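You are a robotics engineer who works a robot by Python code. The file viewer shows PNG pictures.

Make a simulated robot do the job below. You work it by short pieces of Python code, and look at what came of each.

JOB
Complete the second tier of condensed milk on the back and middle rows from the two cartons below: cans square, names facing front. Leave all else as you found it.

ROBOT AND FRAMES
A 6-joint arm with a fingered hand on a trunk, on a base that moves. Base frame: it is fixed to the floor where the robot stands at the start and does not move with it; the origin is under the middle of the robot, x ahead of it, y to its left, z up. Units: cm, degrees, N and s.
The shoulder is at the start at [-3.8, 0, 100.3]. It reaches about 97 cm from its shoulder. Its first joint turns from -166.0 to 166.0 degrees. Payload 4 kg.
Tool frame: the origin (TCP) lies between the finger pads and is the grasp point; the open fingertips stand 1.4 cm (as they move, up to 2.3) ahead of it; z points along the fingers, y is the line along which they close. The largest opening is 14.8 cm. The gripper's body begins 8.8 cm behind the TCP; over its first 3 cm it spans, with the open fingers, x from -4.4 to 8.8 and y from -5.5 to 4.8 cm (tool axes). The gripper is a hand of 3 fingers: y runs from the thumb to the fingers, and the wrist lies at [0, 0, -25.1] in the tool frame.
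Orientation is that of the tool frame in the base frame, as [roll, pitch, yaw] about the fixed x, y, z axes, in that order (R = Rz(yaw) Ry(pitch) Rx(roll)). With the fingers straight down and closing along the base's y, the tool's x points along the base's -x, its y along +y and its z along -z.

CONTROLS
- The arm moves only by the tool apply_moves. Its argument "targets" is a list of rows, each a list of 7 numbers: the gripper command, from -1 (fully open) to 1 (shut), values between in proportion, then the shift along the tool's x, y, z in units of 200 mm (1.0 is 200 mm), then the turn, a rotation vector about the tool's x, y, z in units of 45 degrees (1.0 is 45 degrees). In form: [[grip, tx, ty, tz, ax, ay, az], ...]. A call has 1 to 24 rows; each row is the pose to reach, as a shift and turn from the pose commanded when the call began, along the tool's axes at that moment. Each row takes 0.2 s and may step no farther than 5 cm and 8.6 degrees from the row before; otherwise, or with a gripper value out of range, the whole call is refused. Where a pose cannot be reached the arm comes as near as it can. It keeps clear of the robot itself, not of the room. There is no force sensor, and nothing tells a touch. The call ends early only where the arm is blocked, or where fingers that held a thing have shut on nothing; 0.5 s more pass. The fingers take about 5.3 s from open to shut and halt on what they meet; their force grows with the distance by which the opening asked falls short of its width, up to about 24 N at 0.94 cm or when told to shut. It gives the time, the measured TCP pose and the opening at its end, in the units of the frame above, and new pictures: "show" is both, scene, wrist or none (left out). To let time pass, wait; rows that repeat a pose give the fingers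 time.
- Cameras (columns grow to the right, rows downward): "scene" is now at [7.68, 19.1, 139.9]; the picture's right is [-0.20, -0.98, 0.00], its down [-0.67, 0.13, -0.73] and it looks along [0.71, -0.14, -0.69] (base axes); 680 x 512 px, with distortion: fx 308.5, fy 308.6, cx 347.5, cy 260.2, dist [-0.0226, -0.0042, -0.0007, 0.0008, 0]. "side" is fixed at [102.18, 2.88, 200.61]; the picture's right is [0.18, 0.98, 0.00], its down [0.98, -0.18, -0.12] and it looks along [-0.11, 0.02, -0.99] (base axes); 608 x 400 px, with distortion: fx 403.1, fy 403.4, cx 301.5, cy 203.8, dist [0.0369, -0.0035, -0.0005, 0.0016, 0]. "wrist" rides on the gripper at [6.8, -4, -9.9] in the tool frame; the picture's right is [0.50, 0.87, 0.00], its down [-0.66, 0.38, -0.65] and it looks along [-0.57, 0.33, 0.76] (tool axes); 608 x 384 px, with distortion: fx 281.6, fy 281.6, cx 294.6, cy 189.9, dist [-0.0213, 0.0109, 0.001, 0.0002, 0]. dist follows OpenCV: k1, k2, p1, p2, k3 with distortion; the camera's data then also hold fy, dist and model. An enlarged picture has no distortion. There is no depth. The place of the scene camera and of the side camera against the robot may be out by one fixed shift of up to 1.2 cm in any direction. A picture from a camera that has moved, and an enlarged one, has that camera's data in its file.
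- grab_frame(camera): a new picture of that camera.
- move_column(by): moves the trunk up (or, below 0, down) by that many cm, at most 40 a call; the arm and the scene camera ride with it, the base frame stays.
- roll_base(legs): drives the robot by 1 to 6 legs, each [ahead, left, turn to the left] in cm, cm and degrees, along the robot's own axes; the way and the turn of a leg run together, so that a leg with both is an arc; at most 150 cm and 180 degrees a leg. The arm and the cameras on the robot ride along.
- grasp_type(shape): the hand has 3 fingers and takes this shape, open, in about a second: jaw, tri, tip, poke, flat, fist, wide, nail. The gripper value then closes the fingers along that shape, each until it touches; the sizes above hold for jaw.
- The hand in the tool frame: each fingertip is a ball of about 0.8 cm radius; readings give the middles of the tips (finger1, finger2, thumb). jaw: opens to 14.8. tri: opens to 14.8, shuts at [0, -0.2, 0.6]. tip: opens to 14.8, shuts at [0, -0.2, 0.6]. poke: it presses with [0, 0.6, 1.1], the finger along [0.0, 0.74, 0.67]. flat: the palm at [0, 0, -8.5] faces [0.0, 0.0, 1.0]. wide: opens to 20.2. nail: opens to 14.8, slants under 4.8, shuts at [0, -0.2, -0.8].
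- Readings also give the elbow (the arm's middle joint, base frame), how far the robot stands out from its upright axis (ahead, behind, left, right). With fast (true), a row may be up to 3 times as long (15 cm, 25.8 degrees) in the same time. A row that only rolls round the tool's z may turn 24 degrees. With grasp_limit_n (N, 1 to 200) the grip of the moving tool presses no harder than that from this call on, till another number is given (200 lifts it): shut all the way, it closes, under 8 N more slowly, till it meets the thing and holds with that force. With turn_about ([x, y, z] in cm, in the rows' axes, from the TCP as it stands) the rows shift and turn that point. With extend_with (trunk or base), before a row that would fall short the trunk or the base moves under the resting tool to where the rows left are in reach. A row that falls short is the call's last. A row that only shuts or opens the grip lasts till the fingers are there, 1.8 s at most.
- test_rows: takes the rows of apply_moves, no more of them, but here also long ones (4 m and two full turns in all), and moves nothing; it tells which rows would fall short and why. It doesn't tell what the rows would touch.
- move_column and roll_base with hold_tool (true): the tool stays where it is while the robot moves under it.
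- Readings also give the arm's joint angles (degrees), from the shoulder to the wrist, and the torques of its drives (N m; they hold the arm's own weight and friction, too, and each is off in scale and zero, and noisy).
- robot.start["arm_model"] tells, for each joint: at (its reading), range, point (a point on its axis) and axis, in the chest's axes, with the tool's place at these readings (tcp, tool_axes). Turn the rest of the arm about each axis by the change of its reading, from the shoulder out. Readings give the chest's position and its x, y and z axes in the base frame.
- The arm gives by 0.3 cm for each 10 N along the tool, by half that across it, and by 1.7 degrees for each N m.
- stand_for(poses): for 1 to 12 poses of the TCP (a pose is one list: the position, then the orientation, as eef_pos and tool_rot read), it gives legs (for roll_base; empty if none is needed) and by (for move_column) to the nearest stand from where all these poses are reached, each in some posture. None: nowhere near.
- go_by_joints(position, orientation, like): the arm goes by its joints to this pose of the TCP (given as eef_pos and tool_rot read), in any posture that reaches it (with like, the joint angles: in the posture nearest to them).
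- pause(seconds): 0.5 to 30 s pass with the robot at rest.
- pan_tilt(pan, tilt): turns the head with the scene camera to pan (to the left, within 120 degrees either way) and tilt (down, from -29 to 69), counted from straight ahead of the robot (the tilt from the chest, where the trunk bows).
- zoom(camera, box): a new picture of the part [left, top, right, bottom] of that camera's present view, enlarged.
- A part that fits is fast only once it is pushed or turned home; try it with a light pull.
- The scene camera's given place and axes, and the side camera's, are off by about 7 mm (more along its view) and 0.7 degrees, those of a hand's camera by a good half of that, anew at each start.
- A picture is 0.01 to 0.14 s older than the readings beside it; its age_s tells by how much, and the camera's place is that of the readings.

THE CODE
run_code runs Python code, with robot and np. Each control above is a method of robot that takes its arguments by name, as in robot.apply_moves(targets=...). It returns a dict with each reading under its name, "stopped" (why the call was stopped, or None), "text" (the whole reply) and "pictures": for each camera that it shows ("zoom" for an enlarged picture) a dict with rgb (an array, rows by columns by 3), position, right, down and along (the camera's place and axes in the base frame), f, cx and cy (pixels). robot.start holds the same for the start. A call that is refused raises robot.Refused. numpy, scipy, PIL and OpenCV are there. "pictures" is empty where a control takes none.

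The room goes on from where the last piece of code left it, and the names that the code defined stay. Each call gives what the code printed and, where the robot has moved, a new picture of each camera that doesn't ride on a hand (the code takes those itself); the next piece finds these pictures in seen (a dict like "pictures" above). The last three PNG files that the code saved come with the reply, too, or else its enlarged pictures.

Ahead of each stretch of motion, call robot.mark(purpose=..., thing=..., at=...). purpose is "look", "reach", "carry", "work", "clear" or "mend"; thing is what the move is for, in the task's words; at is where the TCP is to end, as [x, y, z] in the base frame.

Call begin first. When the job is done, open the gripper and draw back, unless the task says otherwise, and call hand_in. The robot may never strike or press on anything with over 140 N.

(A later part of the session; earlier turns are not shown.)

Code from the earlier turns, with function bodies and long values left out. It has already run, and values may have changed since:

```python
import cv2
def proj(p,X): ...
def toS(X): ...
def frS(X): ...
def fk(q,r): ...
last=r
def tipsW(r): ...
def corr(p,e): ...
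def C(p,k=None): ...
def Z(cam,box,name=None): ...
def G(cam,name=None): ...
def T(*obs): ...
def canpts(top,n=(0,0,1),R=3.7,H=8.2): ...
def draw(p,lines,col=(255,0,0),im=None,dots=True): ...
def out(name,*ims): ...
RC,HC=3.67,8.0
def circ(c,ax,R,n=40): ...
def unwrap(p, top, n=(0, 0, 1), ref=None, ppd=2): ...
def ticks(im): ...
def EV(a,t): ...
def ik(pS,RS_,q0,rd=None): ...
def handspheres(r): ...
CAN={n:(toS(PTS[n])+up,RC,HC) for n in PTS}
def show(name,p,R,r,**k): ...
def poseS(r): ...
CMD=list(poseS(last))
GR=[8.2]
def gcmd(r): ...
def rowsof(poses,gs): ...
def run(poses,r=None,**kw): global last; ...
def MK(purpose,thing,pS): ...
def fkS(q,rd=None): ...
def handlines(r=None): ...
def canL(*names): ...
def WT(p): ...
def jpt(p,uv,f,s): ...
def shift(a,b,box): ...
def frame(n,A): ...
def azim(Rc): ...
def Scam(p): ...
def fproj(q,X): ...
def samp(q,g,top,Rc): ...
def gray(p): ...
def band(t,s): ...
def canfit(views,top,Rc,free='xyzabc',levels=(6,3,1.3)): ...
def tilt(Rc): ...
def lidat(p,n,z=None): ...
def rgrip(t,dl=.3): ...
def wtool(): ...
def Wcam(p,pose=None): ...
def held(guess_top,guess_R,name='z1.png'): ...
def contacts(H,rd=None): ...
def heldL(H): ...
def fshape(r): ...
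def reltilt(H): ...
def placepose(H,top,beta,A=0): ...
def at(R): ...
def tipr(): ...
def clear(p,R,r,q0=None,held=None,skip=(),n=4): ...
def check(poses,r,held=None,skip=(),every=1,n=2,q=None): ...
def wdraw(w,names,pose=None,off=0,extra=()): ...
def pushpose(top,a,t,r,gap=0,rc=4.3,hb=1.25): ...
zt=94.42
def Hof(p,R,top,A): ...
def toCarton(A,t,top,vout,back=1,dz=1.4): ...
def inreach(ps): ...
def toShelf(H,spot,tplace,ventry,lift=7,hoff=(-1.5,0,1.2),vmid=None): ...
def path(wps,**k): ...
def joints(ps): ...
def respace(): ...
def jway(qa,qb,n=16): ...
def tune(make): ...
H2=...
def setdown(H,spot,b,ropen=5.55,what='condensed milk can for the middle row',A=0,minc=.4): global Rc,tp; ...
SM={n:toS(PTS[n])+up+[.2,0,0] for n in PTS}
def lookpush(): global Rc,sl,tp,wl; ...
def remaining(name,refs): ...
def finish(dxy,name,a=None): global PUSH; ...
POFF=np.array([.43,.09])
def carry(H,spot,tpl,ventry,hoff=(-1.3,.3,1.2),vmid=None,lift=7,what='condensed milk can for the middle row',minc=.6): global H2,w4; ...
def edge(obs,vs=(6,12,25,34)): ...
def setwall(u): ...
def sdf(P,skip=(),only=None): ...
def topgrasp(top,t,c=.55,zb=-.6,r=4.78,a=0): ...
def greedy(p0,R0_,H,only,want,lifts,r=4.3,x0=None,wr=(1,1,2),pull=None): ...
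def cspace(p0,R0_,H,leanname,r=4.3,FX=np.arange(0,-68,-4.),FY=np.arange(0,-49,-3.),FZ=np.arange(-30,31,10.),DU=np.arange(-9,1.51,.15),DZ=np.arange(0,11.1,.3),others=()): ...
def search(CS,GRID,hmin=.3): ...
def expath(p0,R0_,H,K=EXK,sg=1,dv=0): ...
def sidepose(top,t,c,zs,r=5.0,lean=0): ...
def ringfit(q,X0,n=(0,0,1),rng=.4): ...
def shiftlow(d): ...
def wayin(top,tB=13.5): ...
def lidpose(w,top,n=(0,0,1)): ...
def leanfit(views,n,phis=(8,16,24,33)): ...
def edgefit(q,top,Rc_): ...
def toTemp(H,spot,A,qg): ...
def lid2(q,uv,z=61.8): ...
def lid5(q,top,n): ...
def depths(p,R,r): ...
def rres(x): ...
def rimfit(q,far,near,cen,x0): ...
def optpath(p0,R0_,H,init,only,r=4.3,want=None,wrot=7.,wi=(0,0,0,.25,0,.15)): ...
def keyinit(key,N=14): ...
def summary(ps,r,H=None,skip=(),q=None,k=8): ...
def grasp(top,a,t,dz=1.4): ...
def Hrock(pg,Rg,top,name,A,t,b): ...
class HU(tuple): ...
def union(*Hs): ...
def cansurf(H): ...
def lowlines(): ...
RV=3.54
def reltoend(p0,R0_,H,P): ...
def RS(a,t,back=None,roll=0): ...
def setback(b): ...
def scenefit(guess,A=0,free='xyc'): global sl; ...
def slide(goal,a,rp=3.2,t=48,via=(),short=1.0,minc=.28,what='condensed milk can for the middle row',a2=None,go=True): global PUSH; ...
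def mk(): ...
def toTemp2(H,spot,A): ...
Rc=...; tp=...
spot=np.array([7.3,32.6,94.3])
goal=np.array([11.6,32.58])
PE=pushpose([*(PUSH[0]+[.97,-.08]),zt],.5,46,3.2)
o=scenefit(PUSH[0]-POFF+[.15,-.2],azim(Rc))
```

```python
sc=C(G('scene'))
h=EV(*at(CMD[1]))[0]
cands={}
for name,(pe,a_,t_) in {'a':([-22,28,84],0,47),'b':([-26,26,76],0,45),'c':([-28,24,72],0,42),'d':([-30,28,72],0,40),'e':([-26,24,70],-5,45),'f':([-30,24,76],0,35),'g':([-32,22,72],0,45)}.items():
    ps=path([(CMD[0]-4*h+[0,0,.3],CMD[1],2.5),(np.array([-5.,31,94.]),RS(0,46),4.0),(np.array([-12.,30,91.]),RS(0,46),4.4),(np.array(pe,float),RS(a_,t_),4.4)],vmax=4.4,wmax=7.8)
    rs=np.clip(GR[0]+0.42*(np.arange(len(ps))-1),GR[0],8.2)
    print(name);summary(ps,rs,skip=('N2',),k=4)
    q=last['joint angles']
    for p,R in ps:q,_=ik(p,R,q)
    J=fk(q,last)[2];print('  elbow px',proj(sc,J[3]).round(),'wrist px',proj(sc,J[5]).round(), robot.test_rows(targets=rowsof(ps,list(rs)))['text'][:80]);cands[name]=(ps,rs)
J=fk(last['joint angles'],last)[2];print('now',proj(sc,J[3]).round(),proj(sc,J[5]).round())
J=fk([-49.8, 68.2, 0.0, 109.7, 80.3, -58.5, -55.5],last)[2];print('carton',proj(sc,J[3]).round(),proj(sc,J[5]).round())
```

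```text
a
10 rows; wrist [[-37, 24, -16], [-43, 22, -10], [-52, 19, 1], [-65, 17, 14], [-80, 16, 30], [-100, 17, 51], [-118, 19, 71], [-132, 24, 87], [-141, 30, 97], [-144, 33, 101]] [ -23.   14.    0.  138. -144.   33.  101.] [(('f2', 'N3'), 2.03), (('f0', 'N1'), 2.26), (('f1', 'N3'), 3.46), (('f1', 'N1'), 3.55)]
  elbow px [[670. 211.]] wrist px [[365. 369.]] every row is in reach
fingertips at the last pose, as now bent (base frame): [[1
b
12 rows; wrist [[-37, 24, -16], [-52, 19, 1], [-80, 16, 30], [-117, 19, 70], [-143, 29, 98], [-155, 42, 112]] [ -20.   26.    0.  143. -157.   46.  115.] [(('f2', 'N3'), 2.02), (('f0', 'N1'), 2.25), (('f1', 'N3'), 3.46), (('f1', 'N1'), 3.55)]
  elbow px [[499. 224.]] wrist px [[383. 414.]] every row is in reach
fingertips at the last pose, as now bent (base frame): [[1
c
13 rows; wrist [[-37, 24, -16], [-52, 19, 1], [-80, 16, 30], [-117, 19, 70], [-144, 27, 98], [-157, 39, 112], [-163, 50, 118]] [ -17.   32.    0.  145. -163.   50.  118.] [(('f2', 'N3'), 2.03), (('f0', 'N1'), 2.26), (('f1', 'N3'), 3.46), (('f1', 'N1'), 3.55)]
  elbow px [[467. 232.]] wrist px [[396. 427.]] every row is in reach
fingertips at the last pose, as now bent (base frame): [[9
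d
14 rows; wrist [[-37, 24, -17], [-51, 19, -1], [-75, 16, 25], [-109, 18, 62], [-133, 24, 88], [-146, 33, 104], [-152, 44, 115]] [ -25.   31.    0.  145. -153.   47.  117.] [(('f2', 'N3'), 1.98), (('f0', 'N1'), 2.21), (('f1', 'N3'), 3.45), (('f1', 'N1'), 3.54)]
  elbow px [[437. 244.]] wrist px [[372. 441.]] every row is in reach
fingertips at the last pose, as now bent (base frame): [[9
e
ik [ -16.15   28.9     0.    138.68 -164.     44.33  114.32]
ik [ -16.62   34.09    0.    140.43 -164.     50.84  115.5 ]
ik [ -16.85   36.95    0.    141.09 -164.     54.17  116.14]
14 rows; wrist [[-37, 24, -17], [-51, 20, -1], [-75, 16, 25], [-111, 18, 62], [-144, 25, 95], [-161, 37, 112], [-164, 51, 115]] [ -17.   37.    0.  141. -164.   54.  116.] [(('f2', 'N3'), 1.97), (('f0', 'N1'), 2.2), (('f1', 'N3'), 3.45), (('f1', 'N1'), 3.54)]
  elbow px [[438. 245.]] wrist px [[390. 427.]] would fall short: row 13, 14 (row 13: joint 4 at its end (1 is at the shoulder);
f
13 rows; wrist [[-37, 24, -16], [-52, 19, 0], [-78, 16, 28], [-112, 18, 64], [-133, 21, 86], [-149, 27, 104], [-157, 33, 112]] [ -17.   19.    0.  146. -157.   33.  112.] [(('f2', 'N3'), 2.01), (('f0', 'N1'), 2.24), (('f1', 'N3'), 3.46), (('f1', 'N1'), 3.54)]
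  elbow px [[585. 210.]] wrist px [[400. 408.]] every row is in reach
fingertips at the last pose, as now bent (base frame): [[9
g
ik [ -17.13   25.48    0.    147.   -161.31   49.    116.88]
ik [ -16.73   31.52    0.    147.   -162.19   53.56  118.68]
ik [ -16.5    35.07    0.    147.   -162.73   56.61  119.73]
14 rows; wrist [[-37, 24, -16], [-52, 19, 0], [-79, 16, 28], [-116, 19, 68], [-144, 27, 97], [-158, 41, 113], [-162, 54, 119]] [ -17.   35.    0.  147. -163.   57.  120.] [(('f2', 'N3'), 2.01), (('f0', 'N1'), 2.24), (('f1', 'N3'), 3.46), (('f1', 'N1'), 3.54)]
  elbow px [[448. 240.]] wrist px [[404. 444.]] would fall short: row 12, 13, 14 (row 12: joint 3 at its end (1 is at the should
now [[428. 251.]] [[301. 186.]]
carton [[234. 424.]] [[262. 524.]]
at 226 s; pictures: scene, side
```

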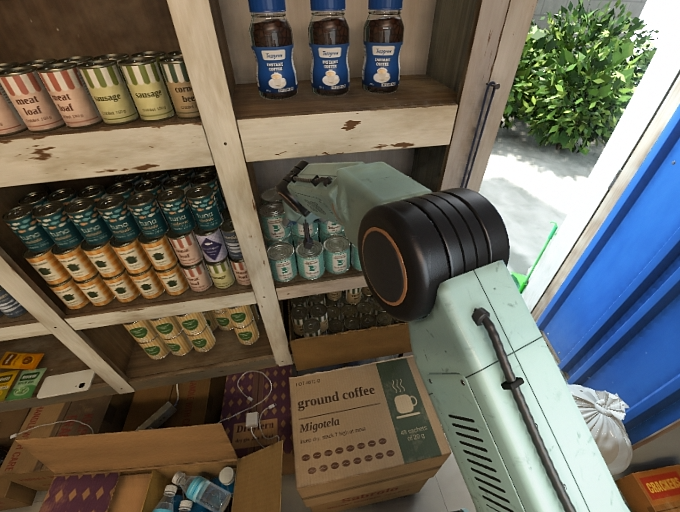

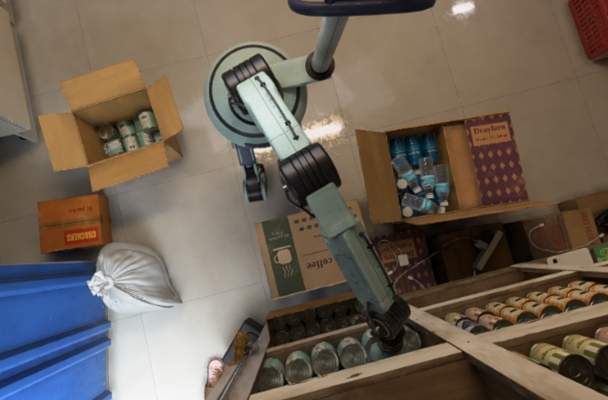

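```python
def away():
    a0,t0=at(CMD[1]);h=EV(a0,t0)[0]
    p1=CMD[0]-4*h+[0,0,.3];pe=np.array([-4.,31,94.]);Re=RS(0,47)
    q=last['joint angles']
    for p,R in path([(p1,CMD[1]),(pe,Re)],vmax=2): q,_=ik(p,R,q)
    qb=q.copy();qb[0]=-40;qb[1]=50;qb[3]=118
    return qb,path([(p1,CMD[1],2.5),(pe,Re,4.0)]+[fkS(q+(qb-q)*np.array([s**1.8,s**1.6,0,s,s,s,s])) for s in np.linspace(0,1,13)[1:]],vmax=4.4,wmax=7.8)
qb,ps=away()
rs=np.clip(GR[0]+0.35*(np.arange(len(ps))-1),GR[0],8.2)
summary(ps,rs,skip=('N2',),k=8)
q=last['joint angles']
for i,(p,R) in enumerate(ps):
    q,_,res=clear(p,R,rs[i],q,None,(),2);J=fk(q,last)[2];print(i,p.round(1),R[:,2].round(2),q.round(),proj(sc,J[3]).round(),proj(sc,J[5]).round(),res)
print(robot.test_rows(targets=rowsof(ps[:24],list(rs)[:24]))['text'][:100], toS(np.array(last['chest position'])))
```

```text
18 rows; wrist [[-37, 24, -16], [-66, 17, 15], [-78, 16, 27], [-78, 16, 27], [-78, 16, 27], [-78, 16, 27]] [-40.  50.   0. 118. -78.  16.  27.] [(('f2', 'N3'), 1.99), (('f0', 'N1'), 2.22), (('f1', 'N3'), 3.46), (('f1', 'N1'), 3.54), (('f0', 'postL'), 3.63), (('body', 'fasciaU'), 3.72), (('f1', 'F2'), 3.72), (('wrist', 'fasciaU'), 3.8)]
0 [ 7.9 32.5 93.8] [ 0.72 -0.01 -0.69] [-17.  37.   0.  67. -37.  24. -16.] [[436. 245.]] [[301. 189.]] [(0.46, 'f0', 'N2'), (0.48, 'f1', 'N2')]
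1 [ 5.7 32.5 94. ] [ 0.72 -0.01 -0.69] [-17.  34.   0.  74. -42.  22. -10.] [[452. 238.]] [[302. 195.]] [(0.63, 'f1', 'N2'), (2.43, 'f0', 'N2')]
2 [ 2.5 32.1 94. ] [ 0.72 -0.   -0.69] [-18.  29.   0.  83. -52.  19.   0.] [[482. 227.]] [[307. 205.]] [(2.14, 'f1', 'N2'), (4.0, 'f0', 'postL')]
3 [-1.2 31.5 93.9] [ 0.73 -0.   -0.69] [-18.  24.   0.  93. -66.  17.  15.] [[526. 218.]] [[313. 219.]] [(5.31, 'f0', 'F2'), (5.36, 'f1', 'N2')]
4 [-4.4 31.2 92.7] [ 0.71 -0.   -0.7 ] [-19.  21.   0. 100. -76.  16.  25.] [[558. 214.]] [[318. 234.]] [(6.08, 'f0', 'F2'), (6.58, 'f2', 'F3')]
5 [-6.6 31.6 89.5] [ 0.67 -0.   -0.74] [-20.  22.   0. 103. -78.  16.  27.] [[544. 216.]] [[317. 250.]] [(5.36, 'f1', 'F2'), (7.25, 'f0', 'F2')]
6 [-8.6 32.5 86. ] [ 0.63 -0.   -0.78] [-21.  24.   0. 105. -78.  16.  27.] [[517. 221.]] [[314. 267.]] [(3.72, 'f1', 'F2'), (6.65, 'f1', 'F1')]
7 [-10.8  33.6  82.6] [ 0.58  0.   -0.82] [-22.  26.   0. 106. -78.  16.  27.] [[491. 228.]] [[309. 283.]] [(5.08, 'f1', 'F2'), (7.03, 'f1', 'F1')]
8 [-13.2  34.7  79.3] [ 0.53  0.   -0.85] [-24.  28.   0. 108. -78.  16.  27.] [[465. 235.]] [[304. 299.]] [(6.98, 'f1', 'fasciaL'), (7.28, 'f1', 'F2')]
9 [-15.7  35.8  76.2] [ 0.48  0.   -0.88] [-25.  30.   0. 109. -78.  16.  27.] [[441. 243.]] [[300. 315.]] [(8.26, 'f1', 'fasciaL'), (9.04, 'f1', 'postL')]
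10 [-18.5  36.8  73.2] [ 0.42 -0.   -0.91] [-27.  33.   0. 111. -78.  16.  27.] [[418. 251.]] [[295. 332.]] [(10.49, 'f1', 'postL'), (10.59, 'f1', 'fasciaL')]
11 [-21.4  37.7  70.4] [ 0.37 -0.01 -0.93] [-29.  35.   0. 112. -78.  16.  27.] [[396. 261.]] [[291. 349.]] [(11.16, 'f1', 'cartL'), (11.27, 'f1', 'cartF')]
12 [-24.4  38.5  67.6] [ 0.32 -0.02 -0.95] [-31.  38.   0. 113. -78.  16.  27.] [[376. 272.]] [[287. 366.]] [(10.77, 'f1', 'cartL'), (10.99, 'f1', 'cartF')]
13 [-27.7  39.1  65.1] [ 0.26 -0.04 -0.96] [-33.  40.   0. 114. -78.  16.  27.] [[356. 284.]] [[284. 384.]] [(11.72, 'f0', 'coffee'), (12.03, 'f1', 'cartL')]
14 [-31.   39.5  62.6] [ 0.21 -0.05 -0.98] [-35.  43.   0. 115. -78.  16.  27.] [[337. 296.]] [[281. 403.]] [(9.45, 'f0', 'coffee'), (11.12, 'f2', 'coffee')]
15 [-34.5  39.7  60.4] [ 0.16 -0.08 -0.98] [-37.  46.   0. 117. -78.  16.  27.] [[319. 310.]] [[278. 422.]] [(7.35, 'f0', 'coffee'), (9.18, 'f2', 'coffee')]
16 [-37.8  39.7  58.5] [ 0.11 -0.1  -0.99] [-39.  49.   0. 118. -78.  16.  27.] [[303. 324.]] [[277. 440.]] [(6.31, 'f0', 'coffee'), (7.2, 'f1', 'coffee')]
17 [-39.4  39.7  57.5] [ 0.09 -0.12 -0.99] [-40.  50.   0. 118. -78.  16.  27.] [[295. 331.]] [[276. 449.]] [(6.04, 'f1', 'coffee'), (6.57, 'f0', 'coffee')]
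every row is in reach
fingertips at the last pose, as now bent (base frame): [[83.9, 25.4, 56.4], [8 [-74.09  15.85 100.84]
at 226 s; pictures: scene, side
```

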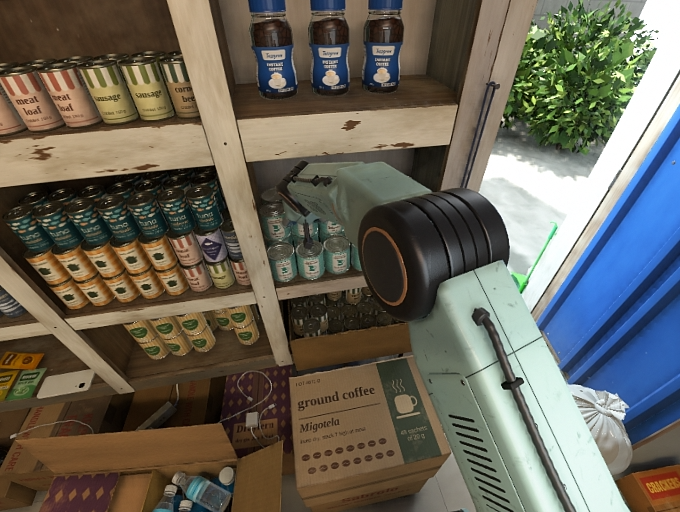

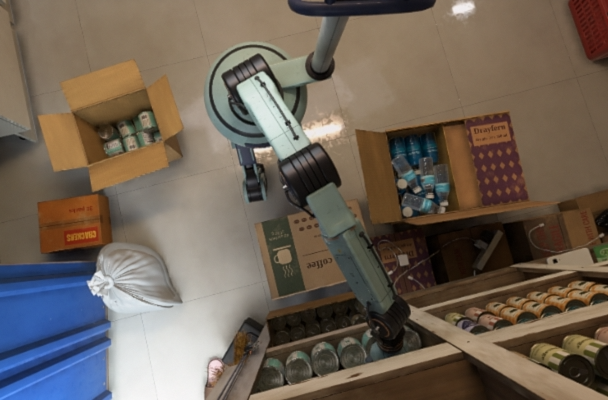

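```python
h=EV(*at(CMD[1]))[0];pend=np.array([-22.,29,82])
ps=path([(CMD[0]-4*h+[0,0,.4],CMD[1],2.0),(np.array([-4.,31.3,94.]),RS(0,46),3.0),(np.array([-11.,30.3,90.5]),RS(0,47),3.0),(pend,RS(0,48),3.0)],vmax=3.0,wmax=7.8)
rs=np.clip(GR[0]+0.36*(np.arange(len(ps))-1),GR[0],8.2);rs[-1]=8.2
m=summary(ps,rs,skip=('N2',),k=5);summary(ps,rs,k=3)
txt=robot.test_rows(targets=rowsof(ps,list(rs)))['text'];print(txt[:60],rs,rowsof(ps,list(rs))[-1])
if m>1 and 'every row is in reach' in txt:
    MK('clear','condensed milk can for the middle row',pend)
    run(ps,rs)
    sA=Z('scene',[255,160,435,295],'z1.png')
```

```text
14 rows; wrist [[-36, 24, -17], [-46, 21, -6], [-64, 17, 13], [-91, 16, 41], [-118, 20, 71], [-135, 27, 90], [-144, 35, 102]] [ -24.   18.    0.  138. -146.   38.  104.] [(('f2', 'N3'), 1.86), (('f0', 'N1'), 2.09), (('f1', 'N3'), 3.44), (('f1', 'N1'), 3.51), (('body', 'fasciaU'), 3.6)]
14 rows; wrist [[-36, 24, -17], [-46, 21, -6], [-64, 17, 13], [-91, 16, 41], [-118, 20, 71], [-135, 27, 90], [-144, 35, 102]] [ -24.   18.    0.  138. -146.   38.  104.] [(('f0', 'N2'), 0.3), (('f2', 'N2'), 0.41), (('f1', 'N2'), 0.49)]
every row is in reach
fingertips at the last pose, as now be [3.2  3.2  3.56 3.92 4.28 4.64 5.   5.36 5.72 6.08 6.44 6.8  7.16 8.2 ] [-0.9999999999999998, 1.2023505619601784, -0.9137860971170504, -0.7056372005976541, -0.029259892764187237, -0.03442649126351848, -0.007578144287563423]
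t 229.1 at [-22.05  28.46  81.75] err [-0.05 -0.54 -0.25] [-0.11  0.04  0.1 ] w 14.64 tips r [8.23 8.12 8.24] z [0.62 0.58 0.63] q [-23.0, 18.4, 0.0, 137.8, -147.5, 38.0, 105.1] chest [53.79, -2.15, 100.85]
at 229 s; pictures: scene, side, z1.png
```

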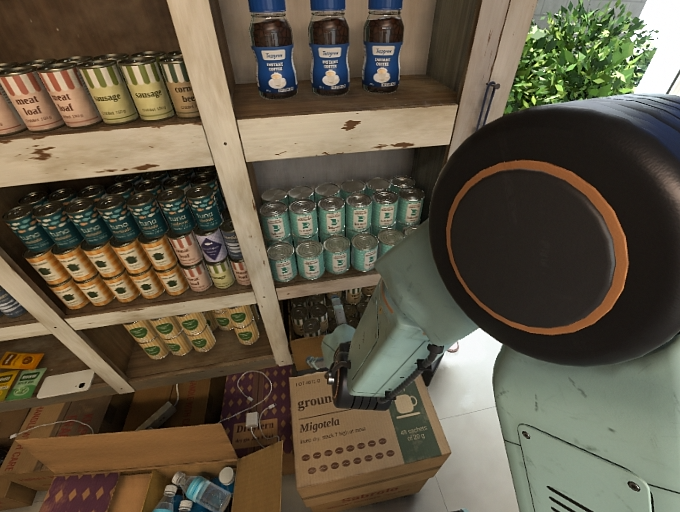

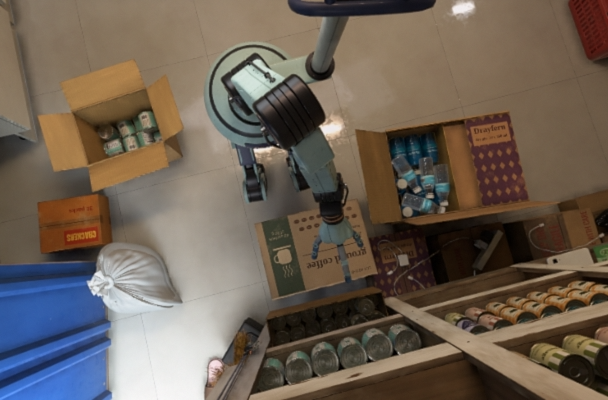

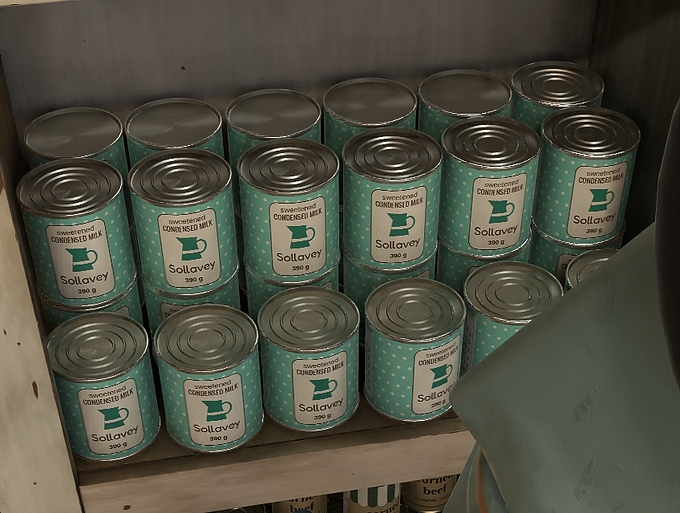

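```python
sL=Z('scene',[255,165,365,250],'z1.png');sR=Z('scene',[325,160,435,245],'z2.png');sF=Z('scene',[255,210,385,300])
for i in range(1,7):
    s=sL if i<=3 else sR
    x=lidat(s,SM[f'M{i}']+[0,0,8])[0];xu=lidat(s,SM[f'U{i}'])[0]
    o=canfit([Scam(s)],x,frame([0,0,1],0),'xyc',levels=(3,1.3))
    print(i,'N-M',(x-SM[f'M{i}'])[:2],'label fit',(o[0]-SM[f'M{i}'])[:2],'name',round(azim(o[1]),1),o[2],'| U moved',(xu-SM[f'U{i}'])[:2], '| F moved',(lidat(sF,SM[f'F{i}'])[0]-SM[f'F{i}'])[:2] if i<=4 else None)
print('U6-B6',SM['U6']-SM['B6'])
G('wrist','z3.png');print(last['joint torques'])
```

```text
1 N-M [ 0.23 -0.09] label fit [ 0.24 -0.1 ] name -1.7 [0.97] | U moved [ 0.26 -0.05] | F moved [ 0.06 -0.06]
2 N-M [-0.   -0.14] label fit [ 0.01 -0.14] name -1.2 [0.97] | U moved [ 0.2  -0.11] | F moved [ 0.01 -0.04]
3 N-M [-0.08 -0.1 ] label fit [-0.07 -0.09] name -2.2 [0.97] | U moved [ 0.62 -0.11] | F moved [ 0.04 -0.01]
4 N-M [ 0.02 -0.04] label fit [ 0.03 -0.05] name 2.9 [0.97] | U moved [ 0.22 -0.27] | F moved [ 0.01 -0.01]
5 N-M [-0.01  0.17] label fit [0.   0.17] name 1.1 [0.97] | U moved [ 0.26 -0.13] | F moved None
6 N-M [0.04 0.15] label fit [0.07 0.15] name 0.6 [0.97] | U moved [ 0.02 -0.03] | F moved None
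U6-B6 [-0.17  0.05  8.  ]
[-1.03, -18.85, -1.36, -3.65, -0.08, 0.61, 0.02]
at 229 s; pictures: z1.png, z2.png, z3.png
```

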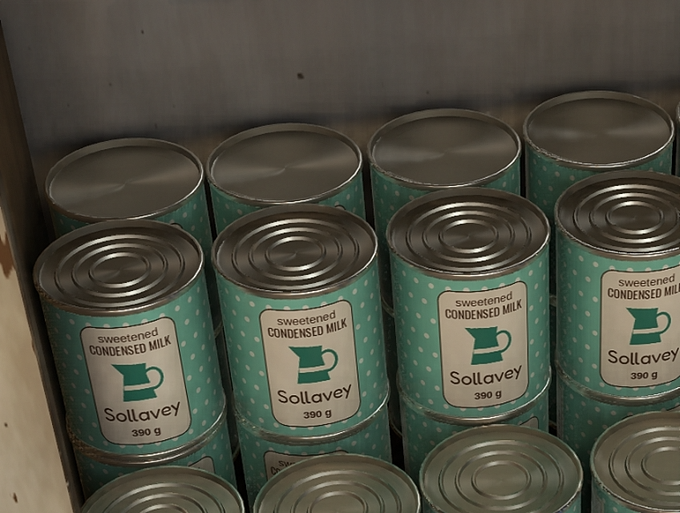

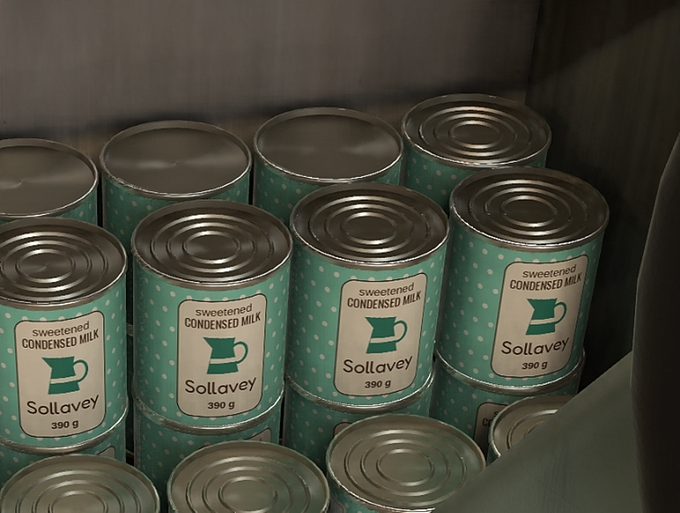

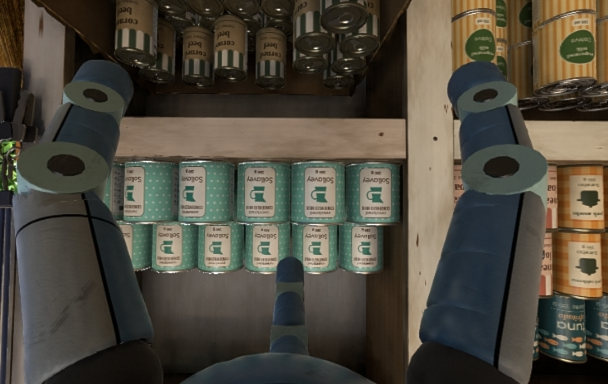

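```python
s=Z('scene',[255,170,425,225])
P=np.vstack([circ(frS(SM[f'U{i}']),np.array([0,0,1.]),RV,50) for i in range(1,7)])
out('z1.png',cv2.resize(draw(s,P),None,fx=1.6,fy=1.6,interpolation=cv2.INTER_CUBIC))
Z('side',[200,150,460,400],'z2.png')
```

```text
at 229 s; pictures: z1.png, z2.png
```

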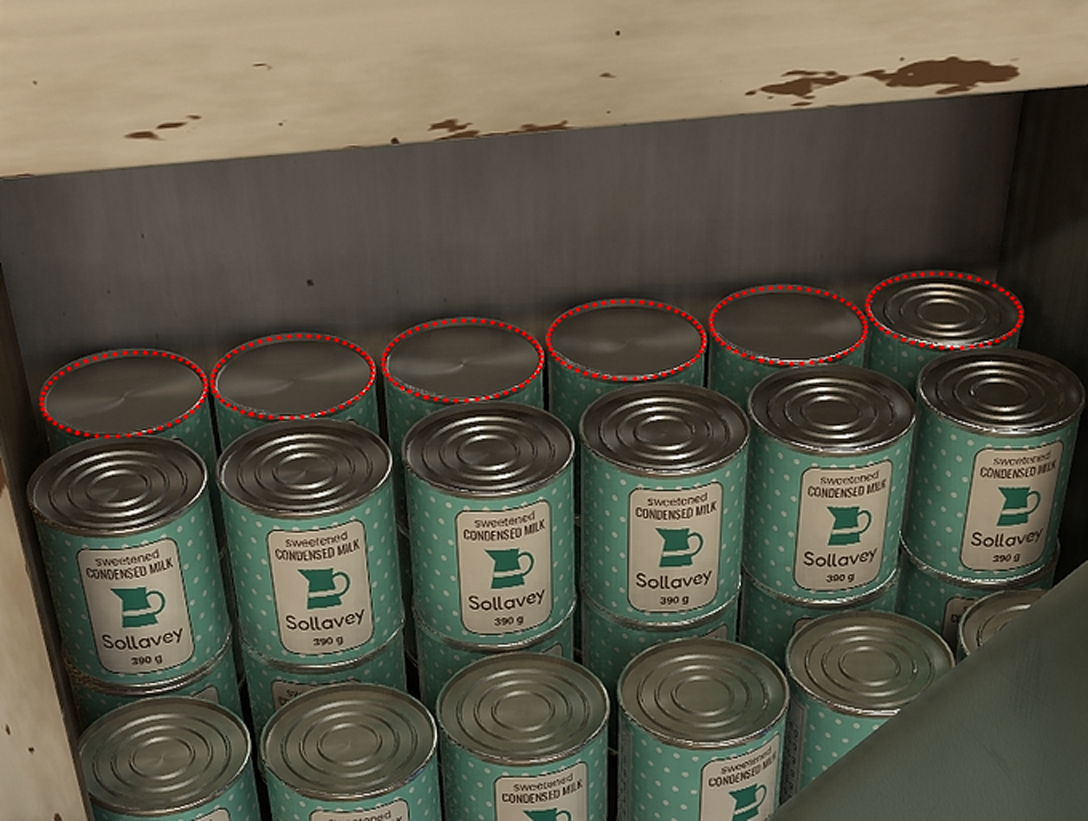

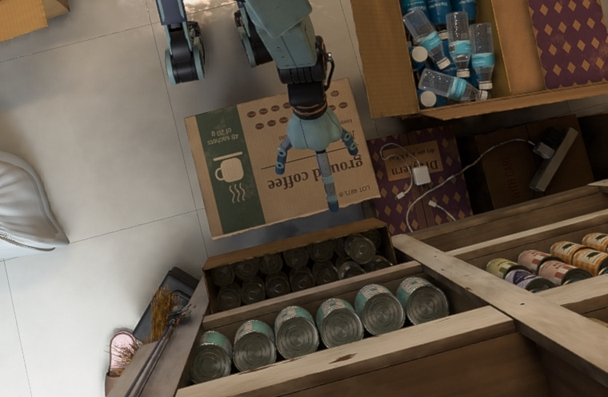

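Request:
hand_in()

```text
Handed in.
```

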